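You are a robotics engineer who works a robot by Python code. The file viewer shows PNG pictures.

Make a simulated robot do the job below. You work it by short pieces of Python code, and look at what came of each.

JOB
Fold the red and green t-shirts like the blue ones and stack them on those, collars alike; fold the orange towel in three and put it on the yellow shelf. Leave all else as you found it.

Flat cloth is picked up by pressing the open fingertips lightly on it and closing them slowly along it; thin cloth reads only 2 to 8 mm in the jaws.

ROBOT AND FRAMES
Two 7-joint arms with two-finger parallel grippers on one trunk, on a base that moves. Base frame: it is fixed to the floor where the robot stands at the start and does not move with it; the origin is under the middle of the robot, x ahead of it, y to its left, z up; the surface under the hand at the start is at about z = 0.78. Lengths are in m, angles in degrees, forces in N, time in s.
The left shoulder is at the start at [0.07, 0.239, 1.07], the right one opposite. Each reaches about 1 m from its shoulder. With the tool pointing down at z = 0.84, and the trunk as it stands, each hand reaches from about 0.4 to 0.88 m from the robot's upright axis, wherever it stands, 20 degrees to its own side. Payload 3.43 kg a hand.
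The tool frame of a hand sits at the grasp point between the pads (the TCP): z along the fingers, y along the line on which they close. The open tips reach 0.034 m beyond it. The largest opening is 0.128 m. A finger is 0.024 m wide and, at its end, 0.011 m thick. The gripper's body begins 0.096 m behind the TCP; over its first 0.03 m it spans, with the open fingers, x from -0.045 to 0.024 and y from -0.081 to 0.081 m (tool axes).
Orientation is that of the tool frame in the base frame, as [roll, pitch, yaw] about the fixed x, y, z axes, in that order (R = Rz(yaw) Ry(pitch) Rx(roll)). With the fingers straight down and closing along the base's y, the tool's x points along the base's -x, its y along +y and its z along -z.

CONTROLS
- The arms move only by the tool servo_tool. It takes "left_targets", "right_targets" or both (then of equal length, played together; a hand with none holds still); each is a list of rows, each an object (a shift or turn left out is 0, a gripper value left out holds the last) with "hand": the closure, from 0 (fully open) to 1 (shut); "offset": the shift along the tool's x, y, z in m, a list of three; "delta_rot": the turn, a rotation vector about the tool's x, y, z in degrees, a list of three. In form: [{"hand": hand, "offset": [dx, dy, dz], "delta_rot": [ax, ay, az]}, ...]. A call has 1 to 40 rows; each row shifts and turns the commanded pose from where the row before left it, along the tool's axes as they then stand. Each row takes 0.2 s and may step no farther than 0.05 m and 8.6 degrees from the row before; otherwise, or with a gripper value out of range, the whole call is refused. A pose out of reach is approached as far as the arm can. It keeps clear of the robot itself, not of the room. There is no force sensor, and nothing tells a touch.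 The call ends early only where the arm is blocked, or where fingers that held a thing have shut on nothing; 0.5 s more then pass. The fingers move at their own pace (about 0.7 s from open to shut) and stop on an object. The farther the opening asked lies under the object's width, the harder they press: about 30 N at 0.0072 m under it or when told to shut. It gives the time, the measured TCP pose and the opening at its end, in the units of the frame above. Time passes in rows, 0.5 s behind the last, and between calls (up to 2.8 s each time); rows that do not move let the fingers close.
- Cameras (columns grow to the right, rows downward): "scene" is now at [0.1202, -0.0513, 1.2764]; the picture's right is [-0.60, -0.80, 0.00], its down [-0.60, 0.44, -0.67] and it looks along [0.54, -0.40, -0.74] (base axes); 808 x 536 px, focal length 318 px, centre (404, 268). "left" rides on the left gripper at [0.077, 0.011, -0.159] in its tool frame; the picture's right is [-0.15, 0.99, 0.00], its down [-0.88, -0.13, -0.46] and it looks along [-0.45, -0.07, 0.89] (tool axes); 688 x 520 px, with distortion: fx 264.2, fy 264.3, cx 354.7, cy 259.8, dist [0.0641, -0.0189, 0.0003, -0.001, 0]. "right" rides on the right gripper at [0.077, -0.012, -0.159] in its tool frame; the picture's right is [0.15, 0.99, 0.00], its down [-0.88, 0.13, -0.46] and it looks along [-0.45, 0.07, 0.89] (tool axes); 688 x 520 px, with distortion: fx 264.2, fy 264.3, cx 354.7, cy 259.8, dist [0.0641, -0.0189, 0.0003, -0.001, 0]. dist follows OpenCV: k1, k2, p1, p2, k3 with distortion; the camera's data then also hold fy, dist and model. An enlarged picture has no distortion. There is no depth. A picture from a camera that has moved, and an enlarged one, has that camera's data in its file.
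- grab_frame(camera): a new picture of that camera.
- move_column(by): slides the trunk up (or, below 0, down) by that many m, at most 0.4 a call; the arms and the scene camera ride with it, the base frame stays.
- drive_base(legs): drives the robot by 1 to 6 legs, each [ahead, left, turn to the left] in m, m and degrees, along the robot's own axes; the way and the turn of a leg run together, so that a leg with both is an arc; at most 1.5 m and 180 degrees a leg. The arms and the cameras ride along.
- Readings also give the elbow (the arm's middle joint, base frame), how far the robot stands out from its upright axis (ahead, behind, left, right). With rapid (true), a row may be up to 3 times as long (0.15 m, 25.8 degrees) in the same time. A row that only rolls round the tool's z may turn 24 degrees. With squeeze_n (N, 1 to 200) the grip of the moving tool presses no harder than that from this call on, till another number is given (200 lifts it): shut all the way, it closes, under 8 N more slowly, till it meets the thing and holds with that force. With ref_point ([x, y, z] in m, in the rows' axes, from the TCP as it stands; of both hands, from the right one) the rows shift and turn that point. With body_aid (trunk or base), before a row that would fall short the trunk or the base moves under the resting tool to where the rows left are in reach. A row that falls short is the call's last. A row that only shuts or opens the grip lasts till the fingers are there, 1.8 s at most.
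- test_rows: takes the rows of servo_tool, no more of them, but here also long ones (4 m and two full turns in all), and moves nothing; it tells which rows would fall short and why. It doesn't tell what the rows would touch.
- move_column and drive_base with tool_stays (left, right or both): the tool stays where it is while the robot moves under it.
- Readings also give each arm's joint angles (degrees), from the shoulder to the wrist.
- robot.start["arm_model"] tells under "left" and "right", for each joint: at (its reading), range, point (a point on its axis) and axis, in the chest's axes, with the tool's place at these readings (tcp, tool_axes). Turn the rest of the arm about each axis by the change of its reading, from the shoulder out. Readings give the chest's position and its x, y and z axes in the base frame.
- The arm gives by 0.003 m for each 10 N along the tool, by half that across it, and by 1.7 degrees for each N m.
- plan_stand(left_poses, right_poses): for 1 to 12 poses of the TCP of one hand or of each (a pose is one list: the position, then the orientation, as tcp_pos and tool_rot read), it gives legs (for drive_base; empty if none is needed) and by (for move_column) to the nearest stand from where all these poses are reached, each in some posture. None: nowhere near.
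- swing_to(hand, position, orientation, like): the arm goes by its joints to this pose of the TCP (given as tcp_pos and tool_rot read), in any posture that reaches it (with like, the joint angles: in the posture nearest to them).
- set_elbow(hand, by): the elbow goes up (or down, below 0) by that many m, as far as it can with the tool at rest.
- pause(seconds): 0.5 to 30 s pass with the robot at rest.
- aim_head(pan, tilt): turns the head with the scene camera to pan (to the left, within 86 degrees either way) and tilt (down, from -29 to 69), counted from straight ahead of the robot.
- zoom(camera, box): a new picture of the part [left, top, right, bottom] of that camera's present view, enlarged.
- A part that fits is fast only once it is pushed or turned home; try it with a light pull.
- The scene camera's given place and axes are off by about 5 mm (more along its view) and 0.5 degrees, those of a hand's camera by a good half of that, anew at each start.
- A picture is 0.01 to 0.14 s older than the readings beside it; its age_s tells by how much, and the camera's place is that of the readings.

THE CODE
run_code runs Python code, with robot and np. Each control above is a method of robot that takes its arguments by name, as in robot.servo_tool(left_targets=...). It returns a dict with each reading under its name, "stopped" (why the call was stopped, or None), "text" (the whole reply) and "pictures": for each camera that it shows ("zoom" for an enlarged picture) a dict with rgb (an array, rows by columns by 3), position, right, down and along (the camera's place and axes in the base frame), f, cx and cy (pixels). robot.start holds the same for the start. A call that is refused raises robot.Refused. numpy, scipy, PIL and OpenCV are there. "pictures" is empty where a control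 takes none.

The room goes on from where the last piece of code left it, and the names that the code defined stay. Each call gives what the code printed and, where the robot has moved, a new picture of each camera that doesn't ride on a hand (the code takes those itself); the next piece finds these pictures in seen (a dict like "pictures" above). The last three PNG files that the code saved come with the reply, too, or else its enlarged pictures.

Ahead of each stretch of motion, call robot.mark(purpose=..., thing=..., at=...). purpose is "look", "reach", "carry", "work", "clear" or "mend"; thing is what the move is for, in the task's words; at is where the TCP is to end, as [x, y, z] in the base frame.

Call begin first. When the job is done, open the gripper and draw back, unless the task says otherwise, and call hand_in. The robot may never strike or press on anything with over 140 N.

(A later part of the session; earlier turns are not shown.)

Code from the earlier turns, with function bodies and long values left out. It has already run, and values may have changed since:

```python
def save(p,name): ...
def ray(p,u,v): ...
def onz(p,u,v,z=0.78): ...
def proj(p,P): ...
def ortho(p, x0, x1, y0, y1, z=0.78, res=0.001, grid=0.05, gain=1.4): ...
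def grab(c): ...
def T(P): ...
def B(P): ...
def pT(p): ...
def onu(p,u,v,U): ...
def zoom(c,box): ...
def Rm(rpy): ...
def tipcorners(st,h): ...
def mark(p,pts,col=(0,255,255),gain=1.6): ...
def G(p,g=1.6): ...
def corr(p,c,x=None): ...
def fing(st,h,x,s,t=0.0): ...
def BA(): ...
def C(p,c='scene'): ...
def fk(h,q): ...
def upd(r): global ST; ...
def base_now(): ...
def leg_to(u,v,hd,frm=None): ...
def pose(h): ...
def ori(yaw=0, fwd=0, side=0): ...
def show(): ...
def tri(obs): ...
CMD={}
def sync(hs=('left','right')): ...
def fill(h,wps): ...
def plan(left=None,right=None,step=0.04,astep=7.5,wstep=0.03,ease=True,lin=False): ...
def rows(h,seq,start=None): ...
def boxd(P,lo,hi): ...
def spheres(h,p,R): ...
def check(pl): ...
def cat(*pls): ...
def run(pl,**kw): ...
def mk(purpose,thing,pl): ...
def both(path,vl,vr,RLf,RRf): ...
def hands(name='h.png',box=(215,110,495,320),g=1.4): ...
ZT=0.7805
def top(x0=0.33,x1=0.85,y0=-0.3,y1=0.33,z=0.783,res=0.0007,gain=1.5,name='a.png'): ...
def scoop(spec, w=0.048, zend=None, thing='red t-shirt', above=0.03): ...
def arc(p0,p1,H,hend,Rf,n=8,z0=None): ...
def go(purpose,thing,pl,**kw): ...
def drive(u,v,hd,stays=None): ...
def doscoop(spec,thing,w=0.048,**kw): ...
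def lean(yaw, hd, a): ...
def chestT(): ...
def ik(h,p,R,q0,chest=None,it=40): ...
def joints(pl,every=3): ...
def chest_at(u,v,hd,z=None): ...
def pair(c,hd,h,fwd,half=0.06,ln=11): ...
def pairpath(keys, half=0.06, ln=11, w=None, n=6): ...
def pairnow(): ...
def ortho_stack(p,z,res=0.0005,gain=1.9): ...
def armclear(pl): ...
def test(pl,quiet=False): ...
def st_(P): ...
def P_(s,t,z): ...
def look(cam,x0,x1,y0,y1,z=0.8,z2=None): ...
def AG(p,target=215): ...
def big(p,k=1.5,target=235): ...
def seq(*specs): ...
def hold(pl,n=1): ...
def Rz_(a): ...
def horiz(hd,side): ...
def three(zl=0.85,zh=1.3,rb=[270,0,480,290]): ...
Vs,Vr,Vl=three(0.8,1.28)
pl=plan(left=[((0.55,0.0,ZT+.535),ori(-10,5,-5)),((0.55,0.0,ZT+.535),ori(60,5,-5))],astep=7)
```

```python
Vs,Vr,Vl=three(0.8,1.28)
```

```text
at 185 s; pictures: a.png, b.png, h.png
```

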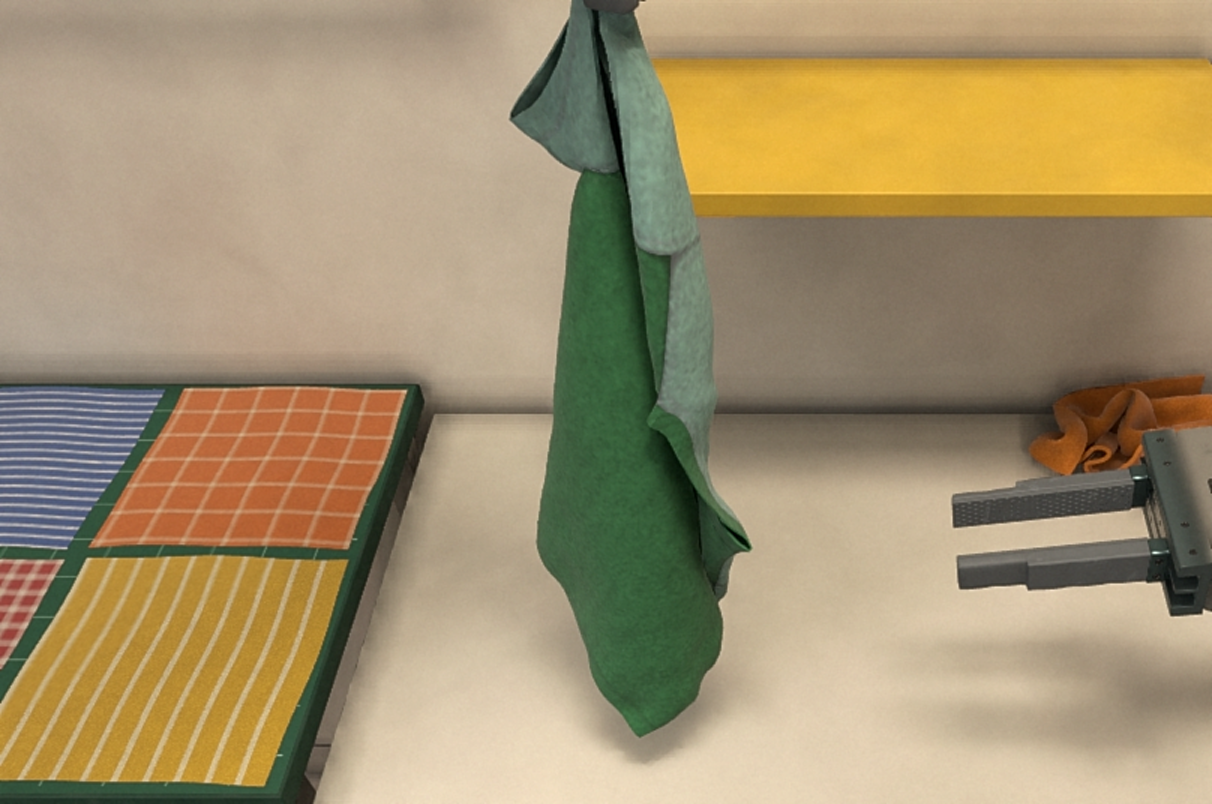

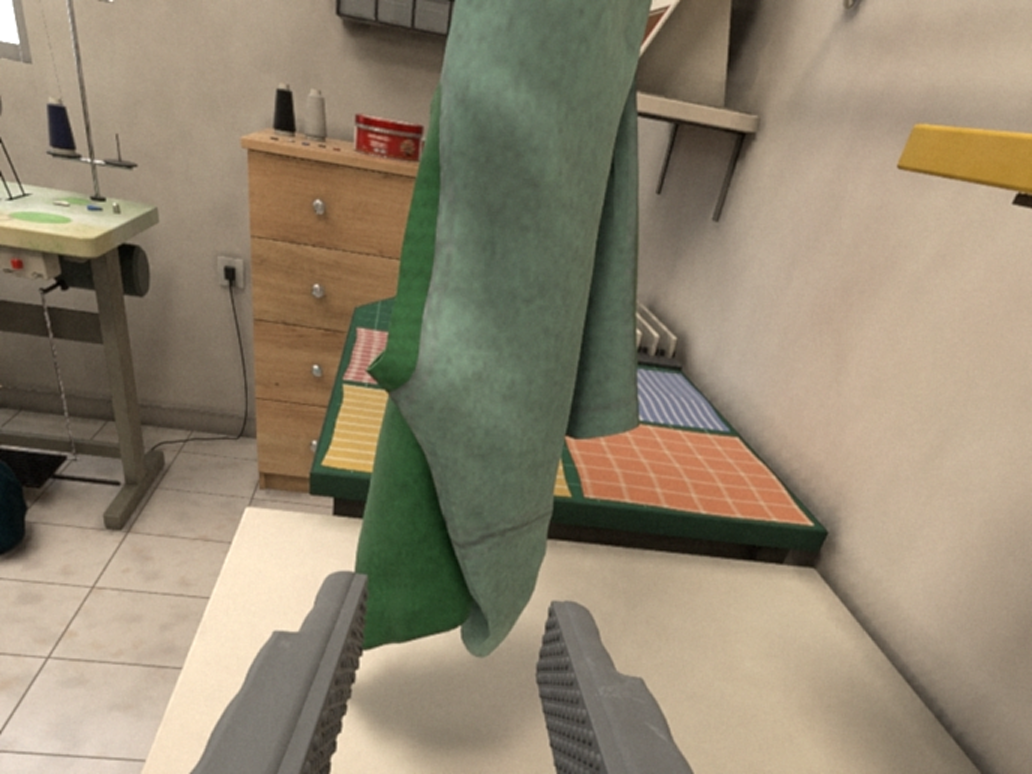

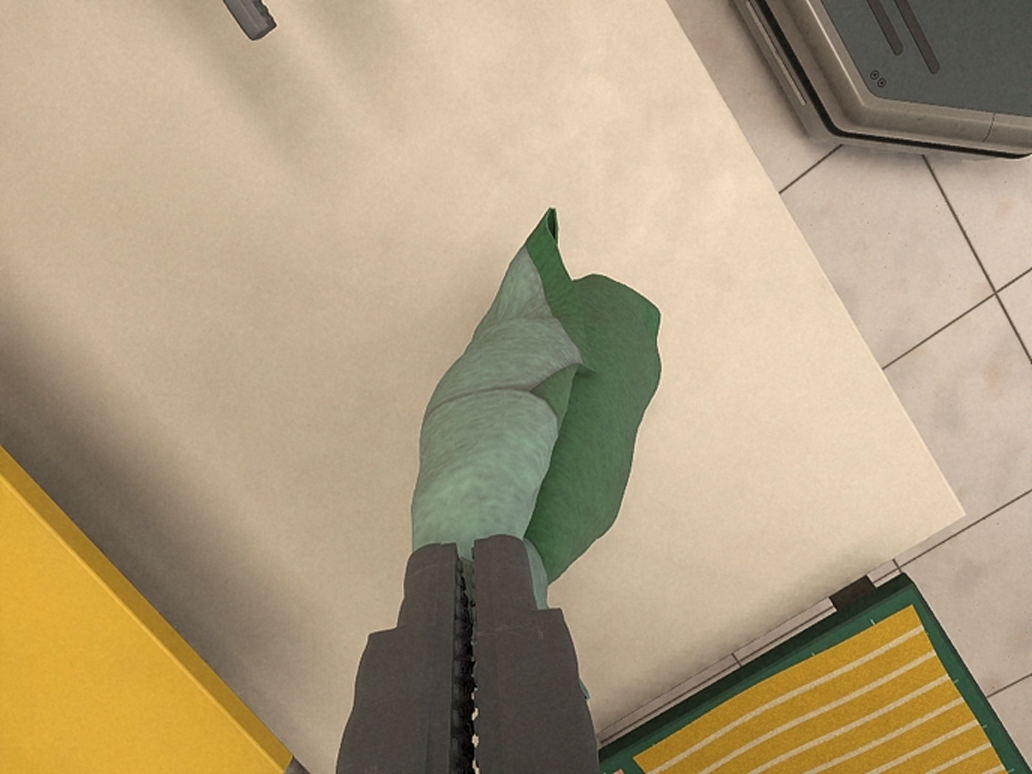

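```python
for uv in((637,425),(570,437),(637,250),(636,95)):
    d=ray(Vr,uv[0]/1.5,uv[1]/1.5);print(uv,[ (Vr['position']+d*(v-Vr['position'][1])/d[1]).round(3) for v in(-0.08,-0.05,-0.02,0.01,0.04)])
print('collar',tri([(Vs,(750/1.5,548/1.5)),(Vr,(368/1.5,370/1.5))]))
print('S2 seam',tri([(Vs,(719/1.5,598/1.5)),(Vr,(456/1.5,545/1.5))]))
save(big(zoom('right',[340,100,460,260]),1.6),'b.png')
```

```text
(637, 425) [array([ 0.603, -0.08 ,  1.029]), array([ 0.613, -0.05 ,  1.02 ]), array([ 0.623, -0.02 ,  1.01 ]), array([0.633, 0.01 , 1.   ]), array([0.643, 0.04 , 0.991])]
(570, 437) [array([ 0.578, -0.08 ,  1.021]), array([ 0.585, -0.05 ,  1.011]), array([ 0.593, -0.02 ,  1.   ]), array([0.6 , 0.01, 0.99]), array([0.607, 0.04 , 0.979])]
(637, 250) [array([ 0.586, -0.08 ,  1.087]), array([ 0.594, -0.05 ,  1.084]), array([ 0.602, -0.02 ,  1.08 ]), array([0.61 , 0.01 , 1.077]), array([0.618, 0.04 , 1.073])]
(636, 95) [array([ 0.573, -0.08 ,  1.127]), array([ 0.58 , -0.05 ,  1.128]), array([ 0.587, -0.02 ,  1.129]), array([0.594, 0.01 , 1.129]), array([0.6 , 0.04, 1.13])]
collar (array([ 0.4965, -0.0586,  1.0302]), [array([0.1, 0.4]), array([ 0.5, -0.5])])
S2 seam (array([ 0.5416, -0.0343,  0.9401]), [array([-1.1, -3.9]), array([-4.6,  3.8])])
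at 185 s; pictures: b.png
```

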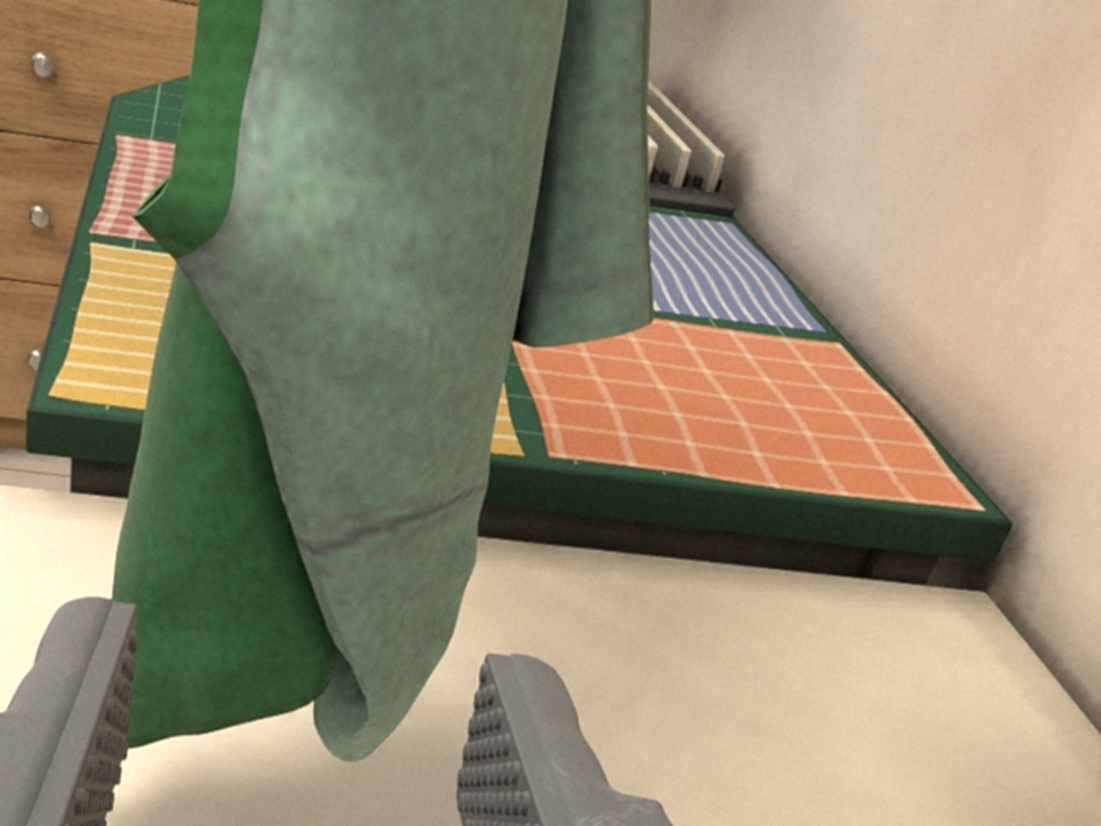

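```python
pl=plan(left=[((0.51,0.0,ZT+.53),ori(40,6,-6))],right=[((0.595,-0.13,1.012),horiz(98,80),0.05)],step=0.02,astep=5)
joints(pl,3);go('reach','green t-shirt',pl);Vr0=Vr
```

```text
left 0 [0.55 0.   1.32] [ 127.   18. -102.   79.  123.  -91.  117.] err 0.000 elb [0.33 0.29 1.52]
left 3 [0.53 0.   1.31] [ 127.   21. -100.   84.  122.  -90.  111.] err 0.000 elb [0.32 0.31 1.52]
left 6 [0.51 0.   1.31] [127.  22. -98.  88. 121. -90. 106.] err 0.000 elb [0.32 0.32 1.52]
right 0 [ 0.54 -0.19  1.01] [  68.   55.  -90.   90.  -13.   49. -103.] err 0.000 elb [ 0.25 -0.62  1.17]
right 3 [ 0.57 -0.16  1.01] [  70.   46.  -90.   78.  -13.   58. -103.] err 0.000 elb [ 0.3  -0.57  1.16]
right 6 [ 0.6  -0.13  1.01] [  72.   37.  -90.   66.  -13.   67. -103.] err 0.000 elb [ 0.34 -0.52  1.16]
7 rows {'right shelf': 0.064, 'right arm': 0.062} every row is in reach
left err mm [-1.1  1.2  0.5] deg [-0.1  0.1  0.1] w 0.0025
right err mm [-0.8  0.8  0.7] deg [-0.1 -0.2  0. ] w 0.0493
at 187 s; pictures: scene
```

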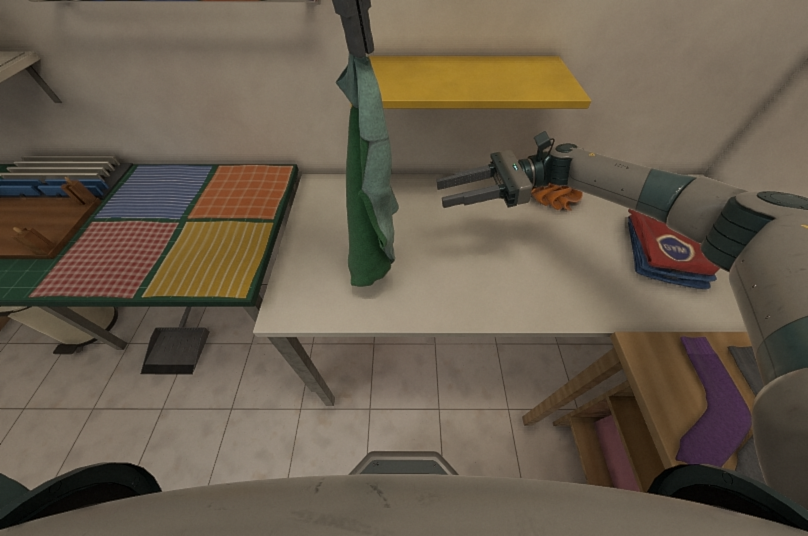

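```python
Vs,Vr,Vl=three(0.8,1.28,[250,30,480,290])
```

```text
at 189 s; pictures: a.png, b.png, h.png
```

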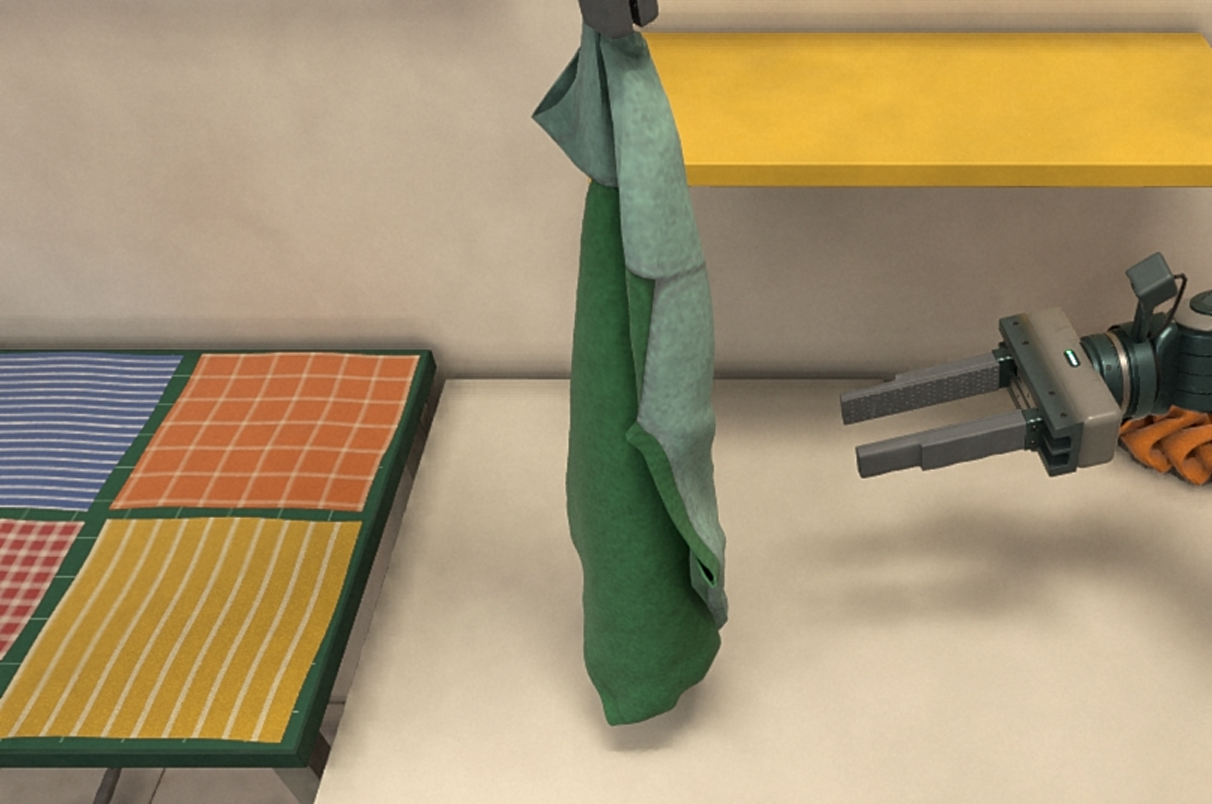

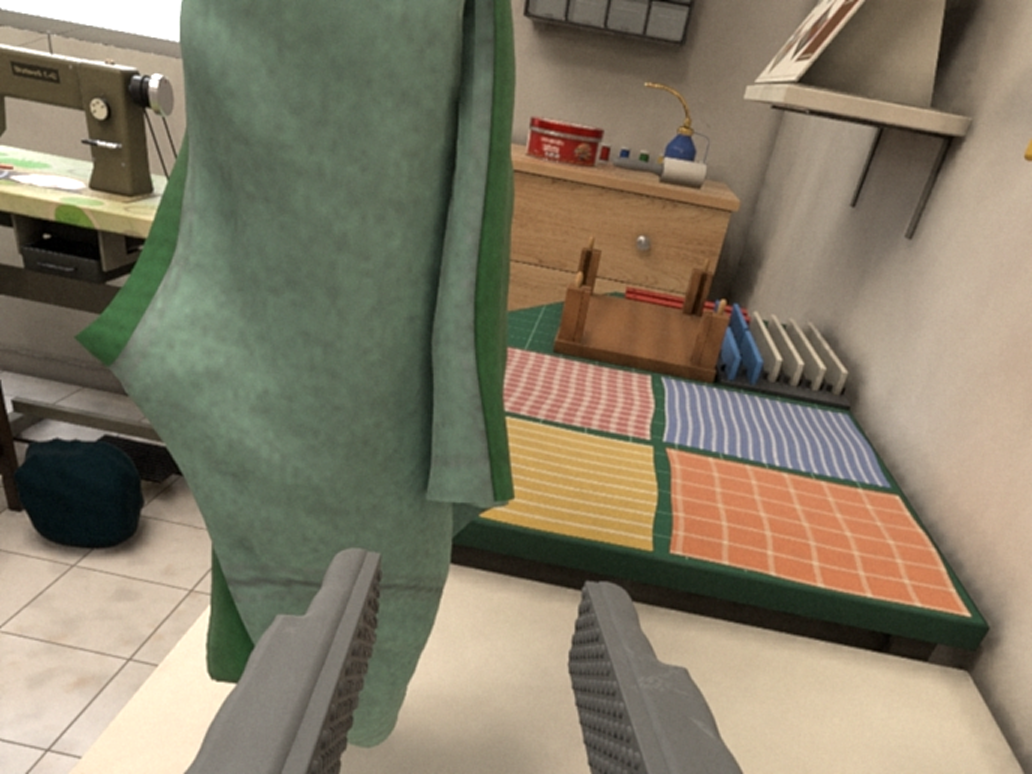

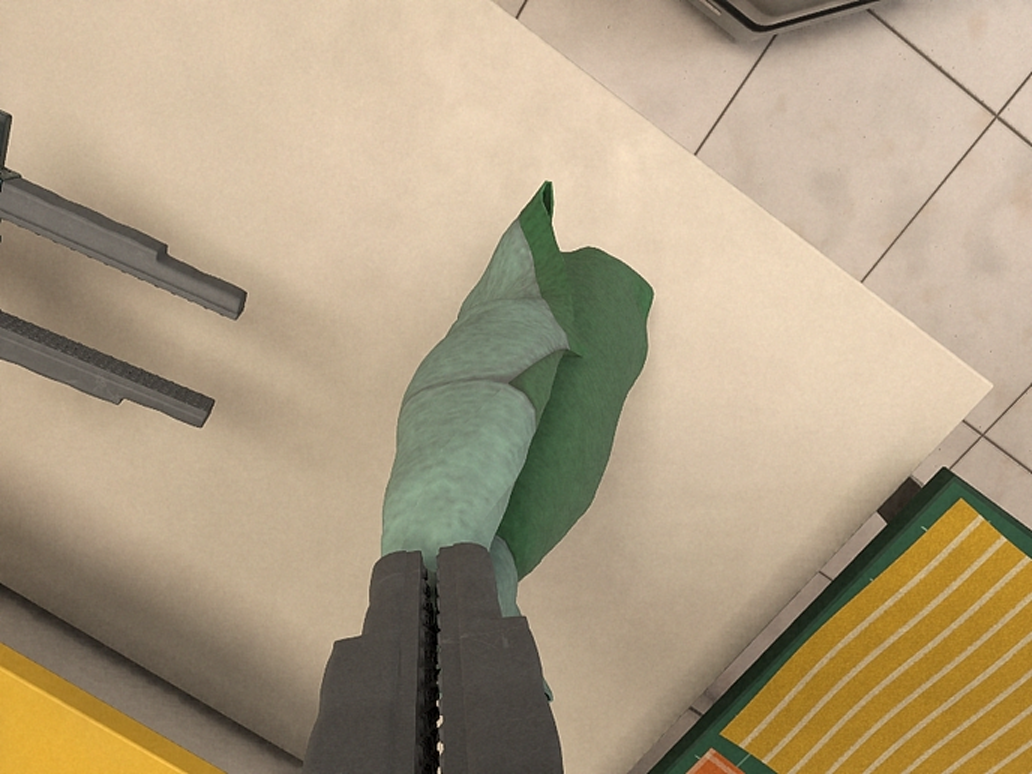

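```python
for uv in((428,498),(495,501),(513,497),(481,515),(452,545)):
    print(uv,[onz(Vr,uv[0]/1.5,uv[1]/1.5,z).round(3) for z in(1.01,1.0,0.99)])
print('collar',tri([(Vs,(717/1.5,583/1.5)),(Vr,(76/1.5,338/1.5)),(Vl,(548/1.5,181/1.5))]))
print('S2 seam',tri([(Vs,(722/1.5,620/1.5)),(Vr,(232/1.5,580/1.5))]))
# move the earlier view with the shirt (shift and turn about the hanging axis) for a second ray
def moved(p,ang,c0,c1):
    q=dict(p);R=Rz_(ang);q['position']=R@(p['position']-c0)+c1
    for k in('right','down','along'):q[k]=R@p[k]
    return q
for ang in(-18,-22,-26):
    m=moved(Vr0,ang,np.array([.55,0,ZT+.535]),np.array([.51,0,ZT+.53]))
    print(ang,'collar',tri([(m,(368/1.5,370/1.5)),(Vr,(76/1.5,338/1.5))])[0],'hook end',tri([(m,(572/1.5,437/1.5)),(Vr,(428/1.5,498/1.5))]),'seam',tri([(m,(637/1.5,426/1.5)),(Vr,(495/1.5,501/1.5))]))
save(big(zoom('right',[300,150,400,240]),1.6),'b.png')
```

```text
(428, 498) [array([ 0.568, -0.065,  1.01 ]), array([ 0.564, -0.044,  1.   ]), array([ 0.56 , -0.022,  0.99 ])]
(495, 501) [array([ 0.588, -0.057,  1.01 ]), array([ 0.586, -0.035,  1.   ]), array([ 0.584, -0.013,  0.99 ])]
(513, 497) [array([ 0.593, -0.051,  1.01 ]), array([ 0.592, -0.029,  1.   ]), array([ 0.59 , -0.006,  0.99 ])]
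(481, 515) [array([ 0.585, -0.069,  1.01 ]), array([ 0.583, -0.048,  1.   ]), array([ 0.581, -0.027,  0.99 ])]
(452, 545) [array([ 0.581, -0.092,  1.01 ]), array([ 0.578, -0.073,  1.   ]), array([ 0.576, -0.055,  0.99 ])]
collar (array([ 0.436, -0.034,  1.027]), [array([-1.2, -0.1]), array([1.3, 0.3]), array([-1.3, -2.1])])
S2 seam (array([ 0.4821, -0.0324,  0.938 ]), [array([-2.6, -3.3]), array([-6.1,  4.6])])
-18 collar [ 0.4398 -0.0415  1.0276] hook end (array([ 0.5584, -0.0122,  0.9863]), [array([0.1, 1.4]), array([ 0.2, -1.7])]) seam (array([ 0.5855, -0.0266,  0.9975]), [array([0. , 1.7]), array([ 0.3, -2.3])])
-22 collar [ 0.437  -0.037   1.0269] hook end (array([ 0.5587, -0.0136,  0.9862]), [array([0. , 0.4]), array([ 0.1, -0.6])]) seam (array([ 0.5857, -0.0287,  0.9974]), [array([0. , 0.3]), array([ 0.1, -0.4])])
-26 collar [ 0.4344 -0.0327  1.0263] hook end (array([ 0.5589, -0.0151,  0.9861]), [array([-0. , -0.5]), array([-0.1,  0.7])]) seam (array([ 0.5859, -0.031 ,  0.9973]), [array([-0. , -1.1]), array([-0.3,  1.5])])
at 189 s; pictures: b.png
```

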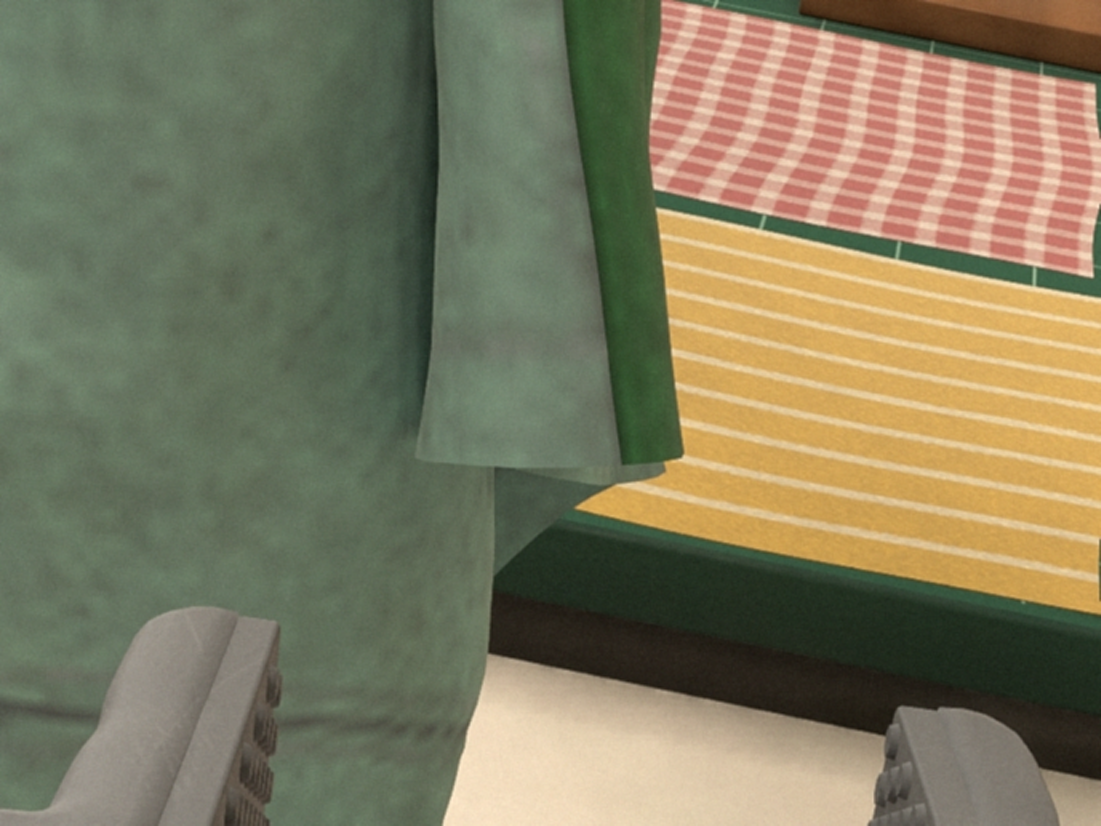

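```python
Rg=horiz(105,82)
pl=plan(right=[((0.592,-0.06,1.012),Rg,0.04),((0.577,0.002,1.011),)],step=0.02)
go('reach','green t-shirt',pl)
save(big(zoom('right',[260,120,460,300]),1.3),'b.png');save(big(look('scene',.45,.62,-.14,.1,.9,1.1),1.3),'a.png')
```

```text
8 rows {'right shelf': 0.047, 'right arm': 0.045} every row is in reach
right err mm [-0.3  1.8  0.3] deg [-0.1 -0.3  0. ] w 0.0403
at 192 s; pictures: scene, b.png, a.png
```

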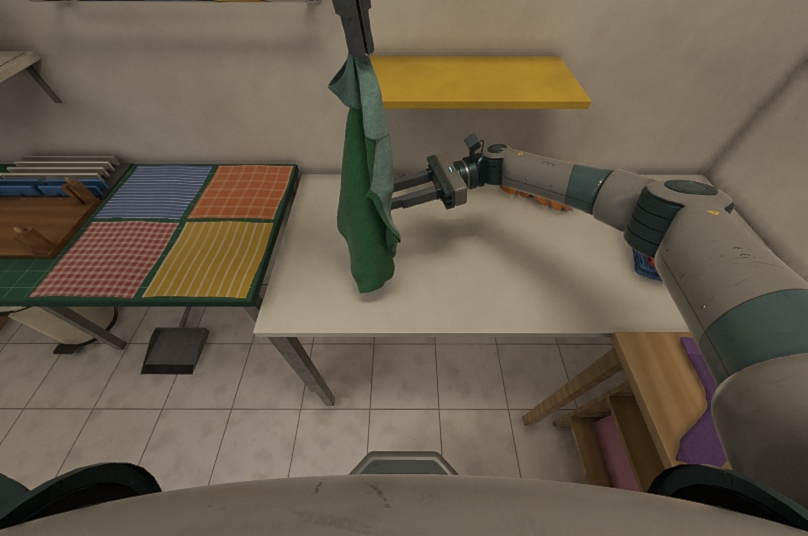

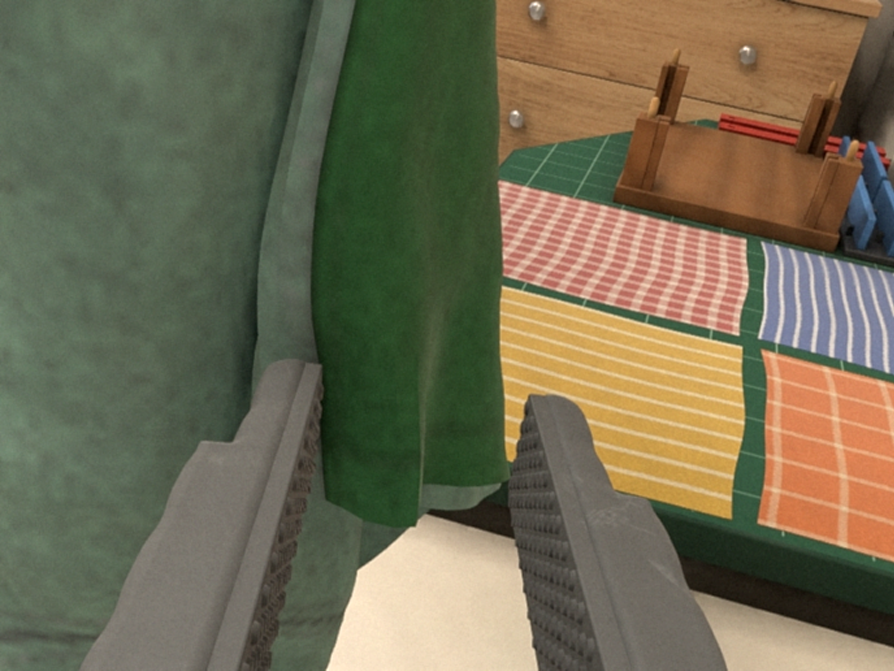

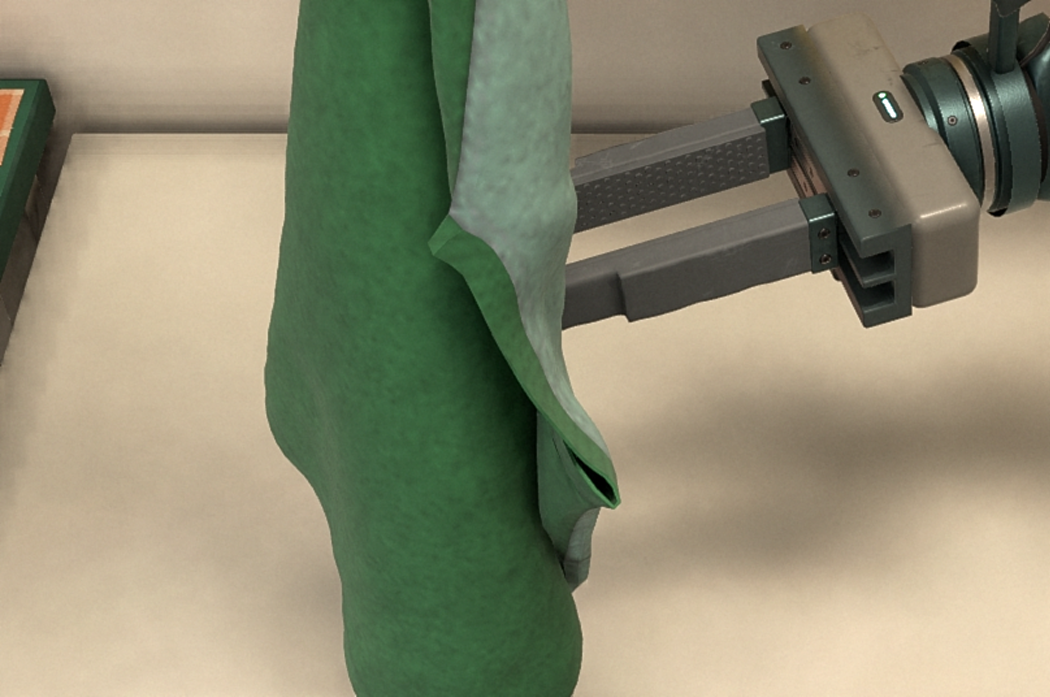

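```python
pl=seq((dict(right=[((0.575,0.011,1.012),None,0.036)]),dict(step=0.01,ease=False)),(dict(right=[((0.573,0.012,1.012),None,0.0)]),dict(wstep=0.009,ease=False)))
go('reach','green t-shirt',hold(pl,2))
save(big(zoom('right',[260,120,460,300]),1.3),'b.png')
```

```text
7 rows {'right shelf': 0.059, 'right arm': 0.057} every row is in reach
right err mm [-0.6  2.4  0.6] deg [-0.1 -0.   0.1] w 0.0022
at 205 s; pictures: scene, b.png
```

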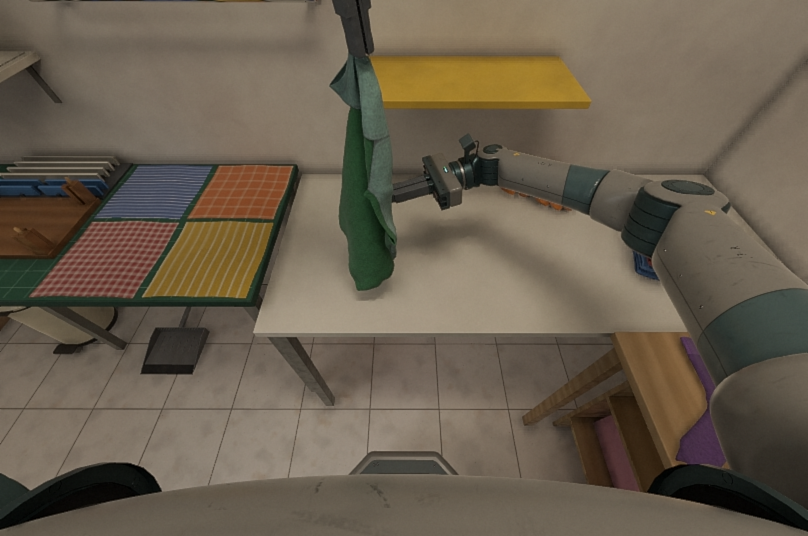

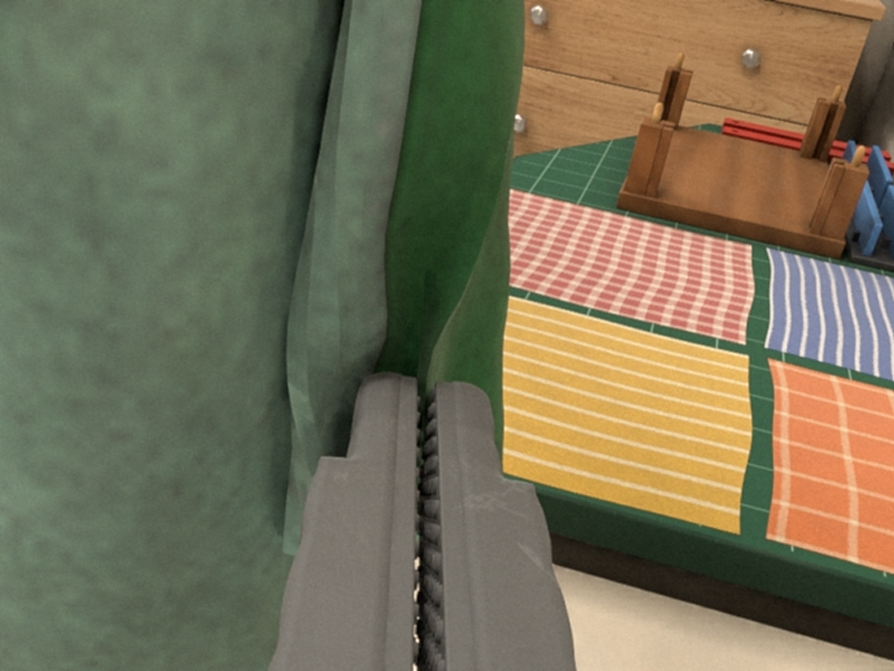

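```python
Lw=[];Rw=[]
r0=CMD['right'][0]-CMD['left'][0];print(r0,np.linalg.norm(r0))
for t in np.linspace(0,1,7)[1:]:
    L=np.array([0.51-0.02*t,0.115*t,ZT+.53]);a=np.radians(-2+76.5*t);ln=0.30+0.026*t;du=r0[0]*(1-t)**1.5
    rr=np.sqrt(ln**2-du**2);R_=L+[du,-rr*np.sin(a),-rr*np.cos(a)]
    Lw.append((L,ori(40-130*t,6+4*t,-6+4*t)));Rw.append((R_,Rz_(15*(1-t))@ori(-90,10*t,82-74*t)))
pl=plan(left=Lw,right=Rw,step=0.03,astep=7);joints(pl,5)
go('work','green t-shirt',pl);show()
```

```text
[ 0.063   0.012  -0.2985] 0.3053117259457946
left 0 [0.51 0.   1.31] [127.  22. -98.  88. 121. -90. 102.] err 0.000 elb [0.32 0.32 1.51]
left 5 [0.5  0.03 1.31] [125.  26. -93.  92. 117. -94.  69.] err 0.000 elb [0.32 0.35 1.5 ]
left 10 [0.5  0.06 1.31] [122.  30. -89.  95. 114. -98.  36.] err 0.000 elb [0.32 0.37 1.48]
left 15 [0.49 0.09 1.31] [ 120.   33.  -84.   98.  111. -102.    2.] err 0.000 elb [0.32 0.4  1.46]
left 19 [0.49 0.12 1.31] [ 119.   35.  -82.  100.  109. -104.  -21.] err 0.000 elb [0.31 0.41 1.45]
right 0 [0.57 0.   1.01] [  73.   26.  -92.   67.  -14.   60. -102.] err 0.000 elb [ 0.38 -0.45  1.15]
right 5 [ 0.54 -0.07  1.02] [  89.   39. -106.   90.  -27.   44.  -85.] err 0.000 elb [ 0.35 -0.54  1.26]
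right 10 [ 0.52 -0.14  1.07] [ 114.   43. -124.  106.  -42.   38.  -61.] err 0.000 elb [ 0.31 -0.56  1.39]
right 15 [ 0.5  -0.19  1.15] [ 137.   36. -136.  112.  -49.   45.  -42.] err 0.000 elb [ 0.26 -0.52  1.52]
right 19 [ 0.49 -0.2   1.22] [ 147.   28. -137.  109.  -48.   57.  -36.] err 0.000 elb [ 0.22 -0.47  1.59]
20 rows {'right shelf': 0.061, 'right arm': 0.059} every row is in reach
left err mm [-0.8  1.6  0.3] deg [ 0.  -0.3  0.1] w 0.0025
right err mm [-0.9  1.4  0.2] deg [-0.2 -0.   0.2] w 0.0022
t 210.3 base [-0.0825 -0.0538  0.3   ] chest z 1.2703 head [-0.1, 52.0]
left tcp [0.4831 0.1177 1.3442] tip [0.4892 0.1166 1.3108] z [ 0.18 -0.03 -0.98] x [-0.    1.   -0.03] w 0.0025 q [121.6, 36.3, -85.4, 100.6, 111.1, -101.4, -22.1] elb [0.3  0.41 1.46]
right tcp [ 0.4832 -0.2023  1.2568] tip [ 0.4891 -0.1978  1.2236] z [ 0.17  0.13 -0.98] x [-0.    0.99  0.14] w 0.0022 q [141.8, 32.6, -126.4, 109.8, -55.8, 63.7, -29.8] elb [ 0.24 -0.5   1.55]
at 210 s; pictures: scene
```

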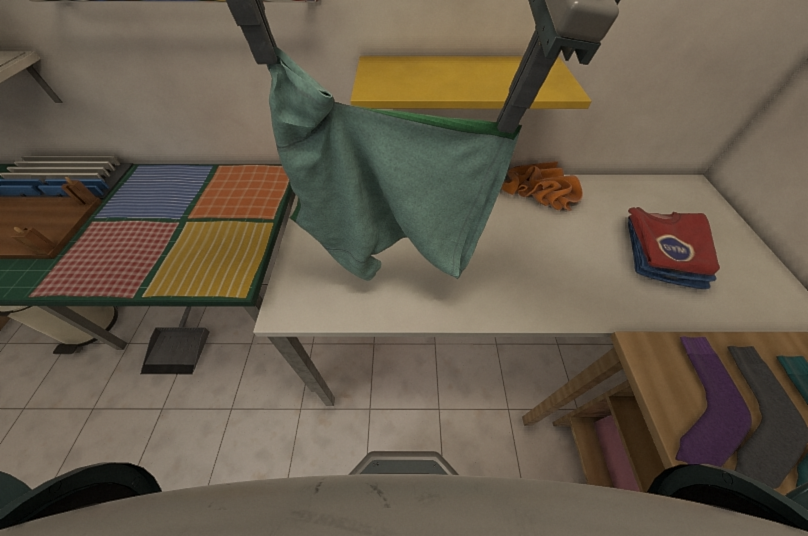

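```python
Vs=look('scene',0.42,0.58,-0.25,0.27,0.78,1.33);save(big(Vs,1.6),'a.png');save(np.hstack([big(grab('left'),1.2),big(grab('right'),1.2)]),'h.png')
```

```text
at 211 s; pictures: a.png, h.png
```

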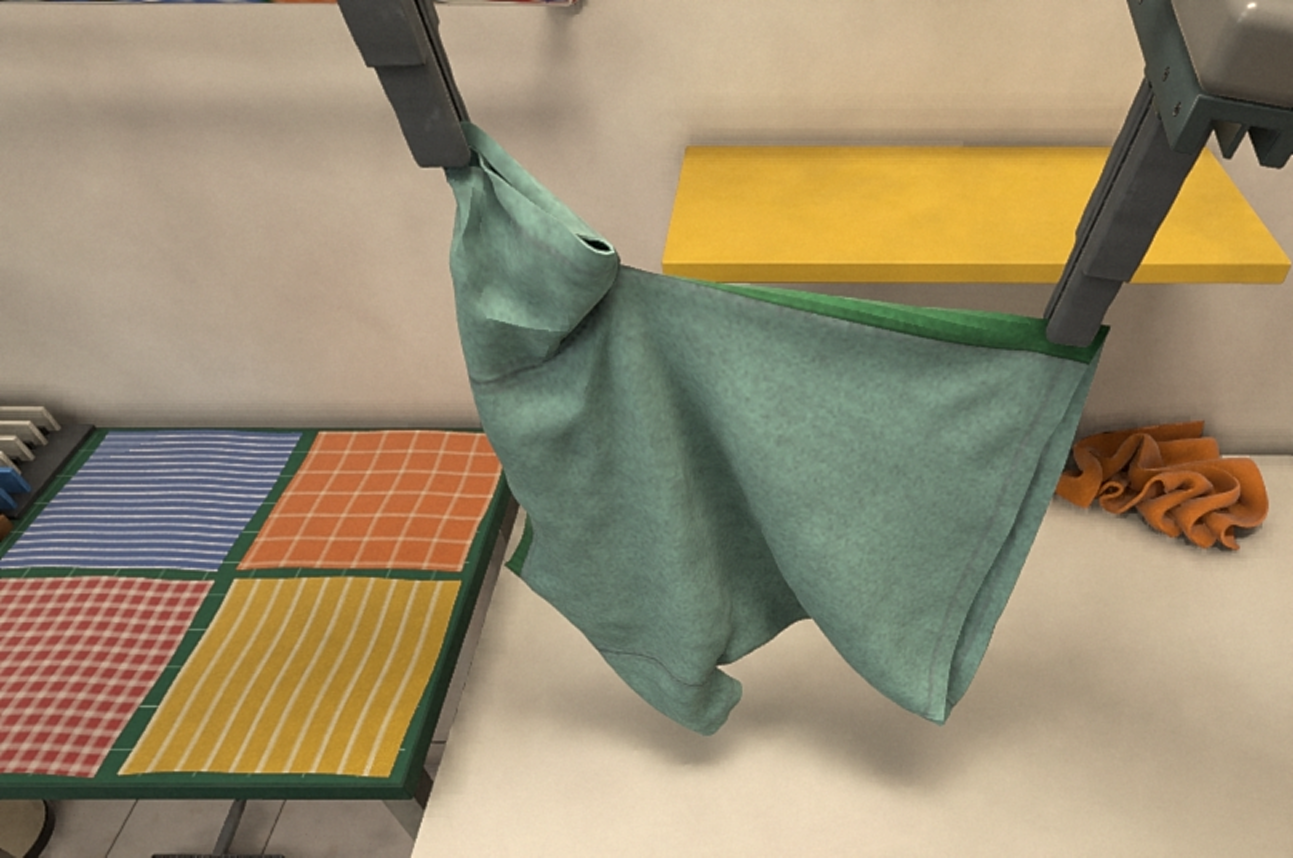

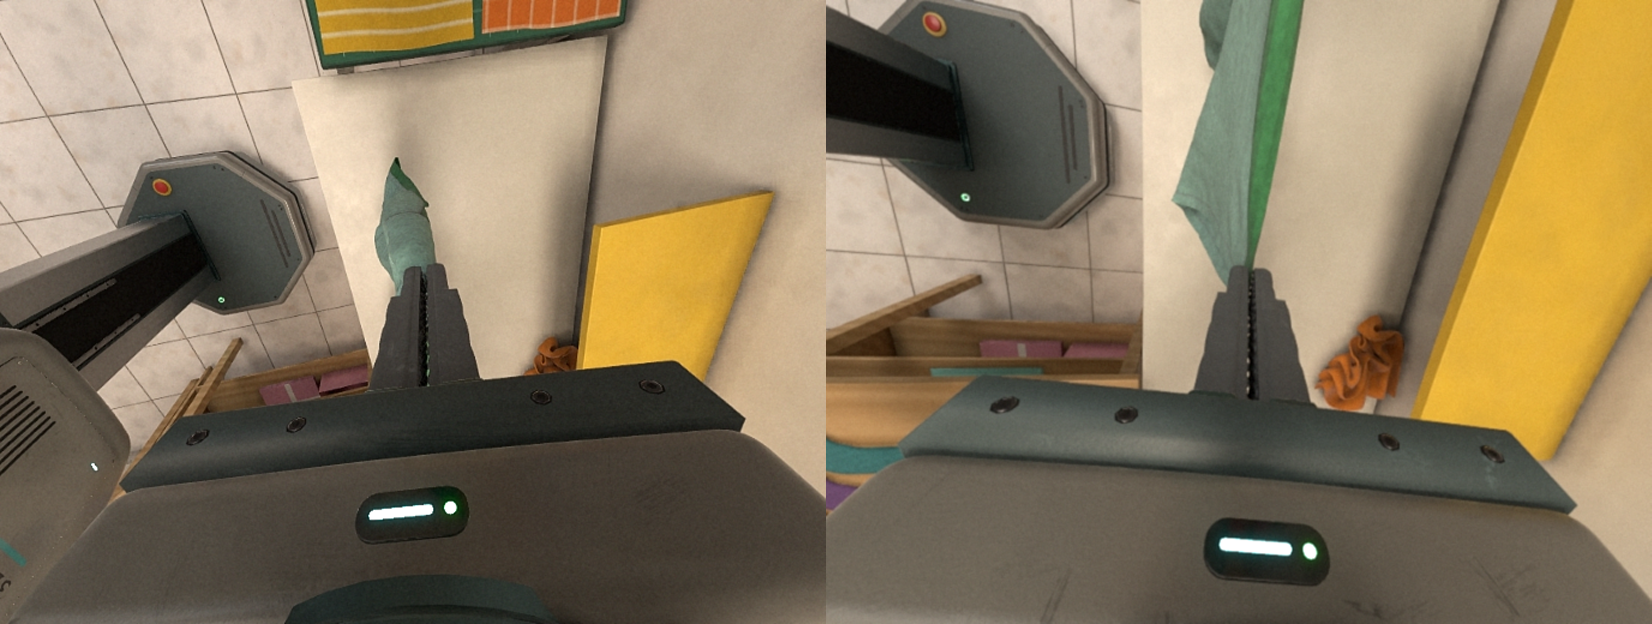

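```python
def sk(u,h,f,vl=0.155,du=0.0,dh=0.082,D=0.330):
    dv=np.sqrt(D*D-dh*dh-du*du)
    return ((u,vl,ZT+h),ori(-90,f,-3)),((u-du,vl-dv,ZT+h-dh),ori(-90,f,6))
K=[sk(0.40,0.53,7,0.135),sk(0.315,0.49,4,0.15),sk(0.305,0.38,2),sk(0.31,0.26,2),sk(0.40,0.225,6),sk(0.58,0.205,16,du=0.015),sk(0.75,0.195,27,du=0.03)]
pl=plan(left=[k[0] for k in K],right=[k[1] for k in K],step=0.03);joints(pl,6);test(pl)
```

```text
left 0 [0.47 0.12 1.31] [ 122.   37.  -85.  102.  112. -102.  -21.] err 0.000 elb [0.3  0.42 1.46]
left 6 [0.31 0.15 1.27] [125.  48. -82. 128. 126. -98.  -5.] err 0.000 elb [0.24 0.49 1.45]
left 12 [0.31 0.16 1.09] [108.  52. -92. 143. 104. -86.   1.] err 0.000 elb [0.27 0.51 1.36]
left 18 [0.43 0.16 1.  ] [ 97.  49. -99. 128.  84. -80. -10.] err 0.000 elb [0.3  0.49 1.3 ]
left 24 [0.61 0.16 0.98] [ 93.  41. -99. 102.  76. -72. -25.] err 0.000 elb [0.34 0.44 1.28]
left 29 [0.75 0.16 0.98] [ 90.  32. -98.  78.  72. -62. -37.] err 0.000 elb [0.37 0.39 1.26]
right 0 [ 0.47 -0.2   1.23] [ 142.   33. -126.  111.  -55.   64.  -29.] err 0.000 elb [ 0.24 -0.5   1.56]
right 6 [ 0.31 -0.17  1.18] [ 149.   32. -125.  135.  -53.   56.  -11.] err 0.000 elb [ 0.2  -0.49  1.59]
right 12 [ 0.31 -0.16  1.01] [ 133.   19. -141.  143.  -91.   34.   17.] err 0.000 elb [ 0.31 -0.41  1.53]
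right 18 [ 0.43 -0.16  0.92] [ 120.   16. -147.  125. -103.   31.   15.] err 0.000 elb [ 0.37 -0.39  1.46]
right 24 [ 0.6  -0.16  0.9 ] [ 113.   14. -147.  101.  -98.   29.    1.] err 0.000 elb [ 0.39 -0.38  1.41]
right 29 [ 0.72 -0.16  0.89] [ 106.   11. -146.   81.  -94.   26.  -10.] err 0.000 elb [ 0.41 -0.35  1.36]
30 rows {'left shelf': 0.052, 'right shelf': 0.035, 'right arm': 0.081} every row is in reach
at 211 s; pictures: scene
```

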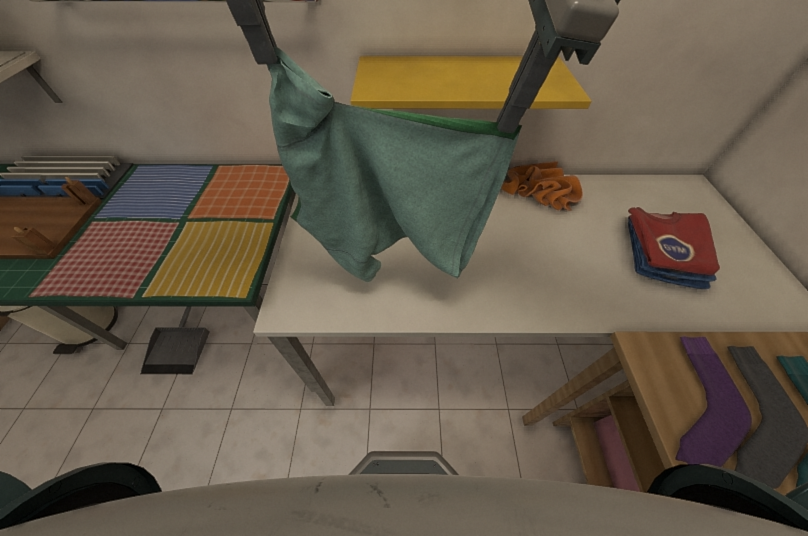

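```python
K=[sk(0.40,0.53,7,0.135),sk(0.32,0.49,4,0.15),sk(0.31,0.36,0),sk(0.315,0.19,0),sk(0.40,0.15,6),sk(0.58,0.165,16,du=0.012),sk(0.74,0.185,27,du=0.025)]
pl=plan(left=[k[0] for k in K],right=[k[1] for k in K],step=0.03)
go('work','green t-shirt',pl);show()
Z=top(0.33,0.85,-0.28,0.33,gain=1.9);save(np.hstack([big(grab('left'),1.2),big(grab('right'),1.2)]),'h.png')
```

```text
32 rows {'left shelf': 0.053, 'right shelf': 0.046, 'right arm': 0.086} every row is in reach
left err mm [0.1 0.8 0.6] deg [-0.2 -0.1  0. ] w 0.0025
right err mm [-0.9  1.5  0.9] deg [-0.2  0.  -0.1] w 0.0022
t 218.0 base [-0.0825 -0.0538  0.3   ] chest z 1.2705 head [-0.1, 52.0]
left tcp [0.7247 0.1575 0.9963] tip [0.7401 0.1558 0.9661] z [ 0.46 -0.05 -0.89] x [-0.    1.   -0.06] w 0.0025 q [90.1, 33.3, -99.8, 81.9, 70.6, -60.9, -33.8] elb [0.37 0.39 1.27]
right tcp [ 0.6987 -0.1652  0.9145] tip [ 0.7141 -0.1622  0.8844] z [ 0.45  0.09 -0.89] x [0.   0.99 0.1 ] w 0.0022 q [94.7, 21.2, -121.9, 82.8, -110.0, 44.8, -12.4] elb [ 0.4  -0.42  1.29]
at 219 s; pictures: scene, a.png, h.png
```

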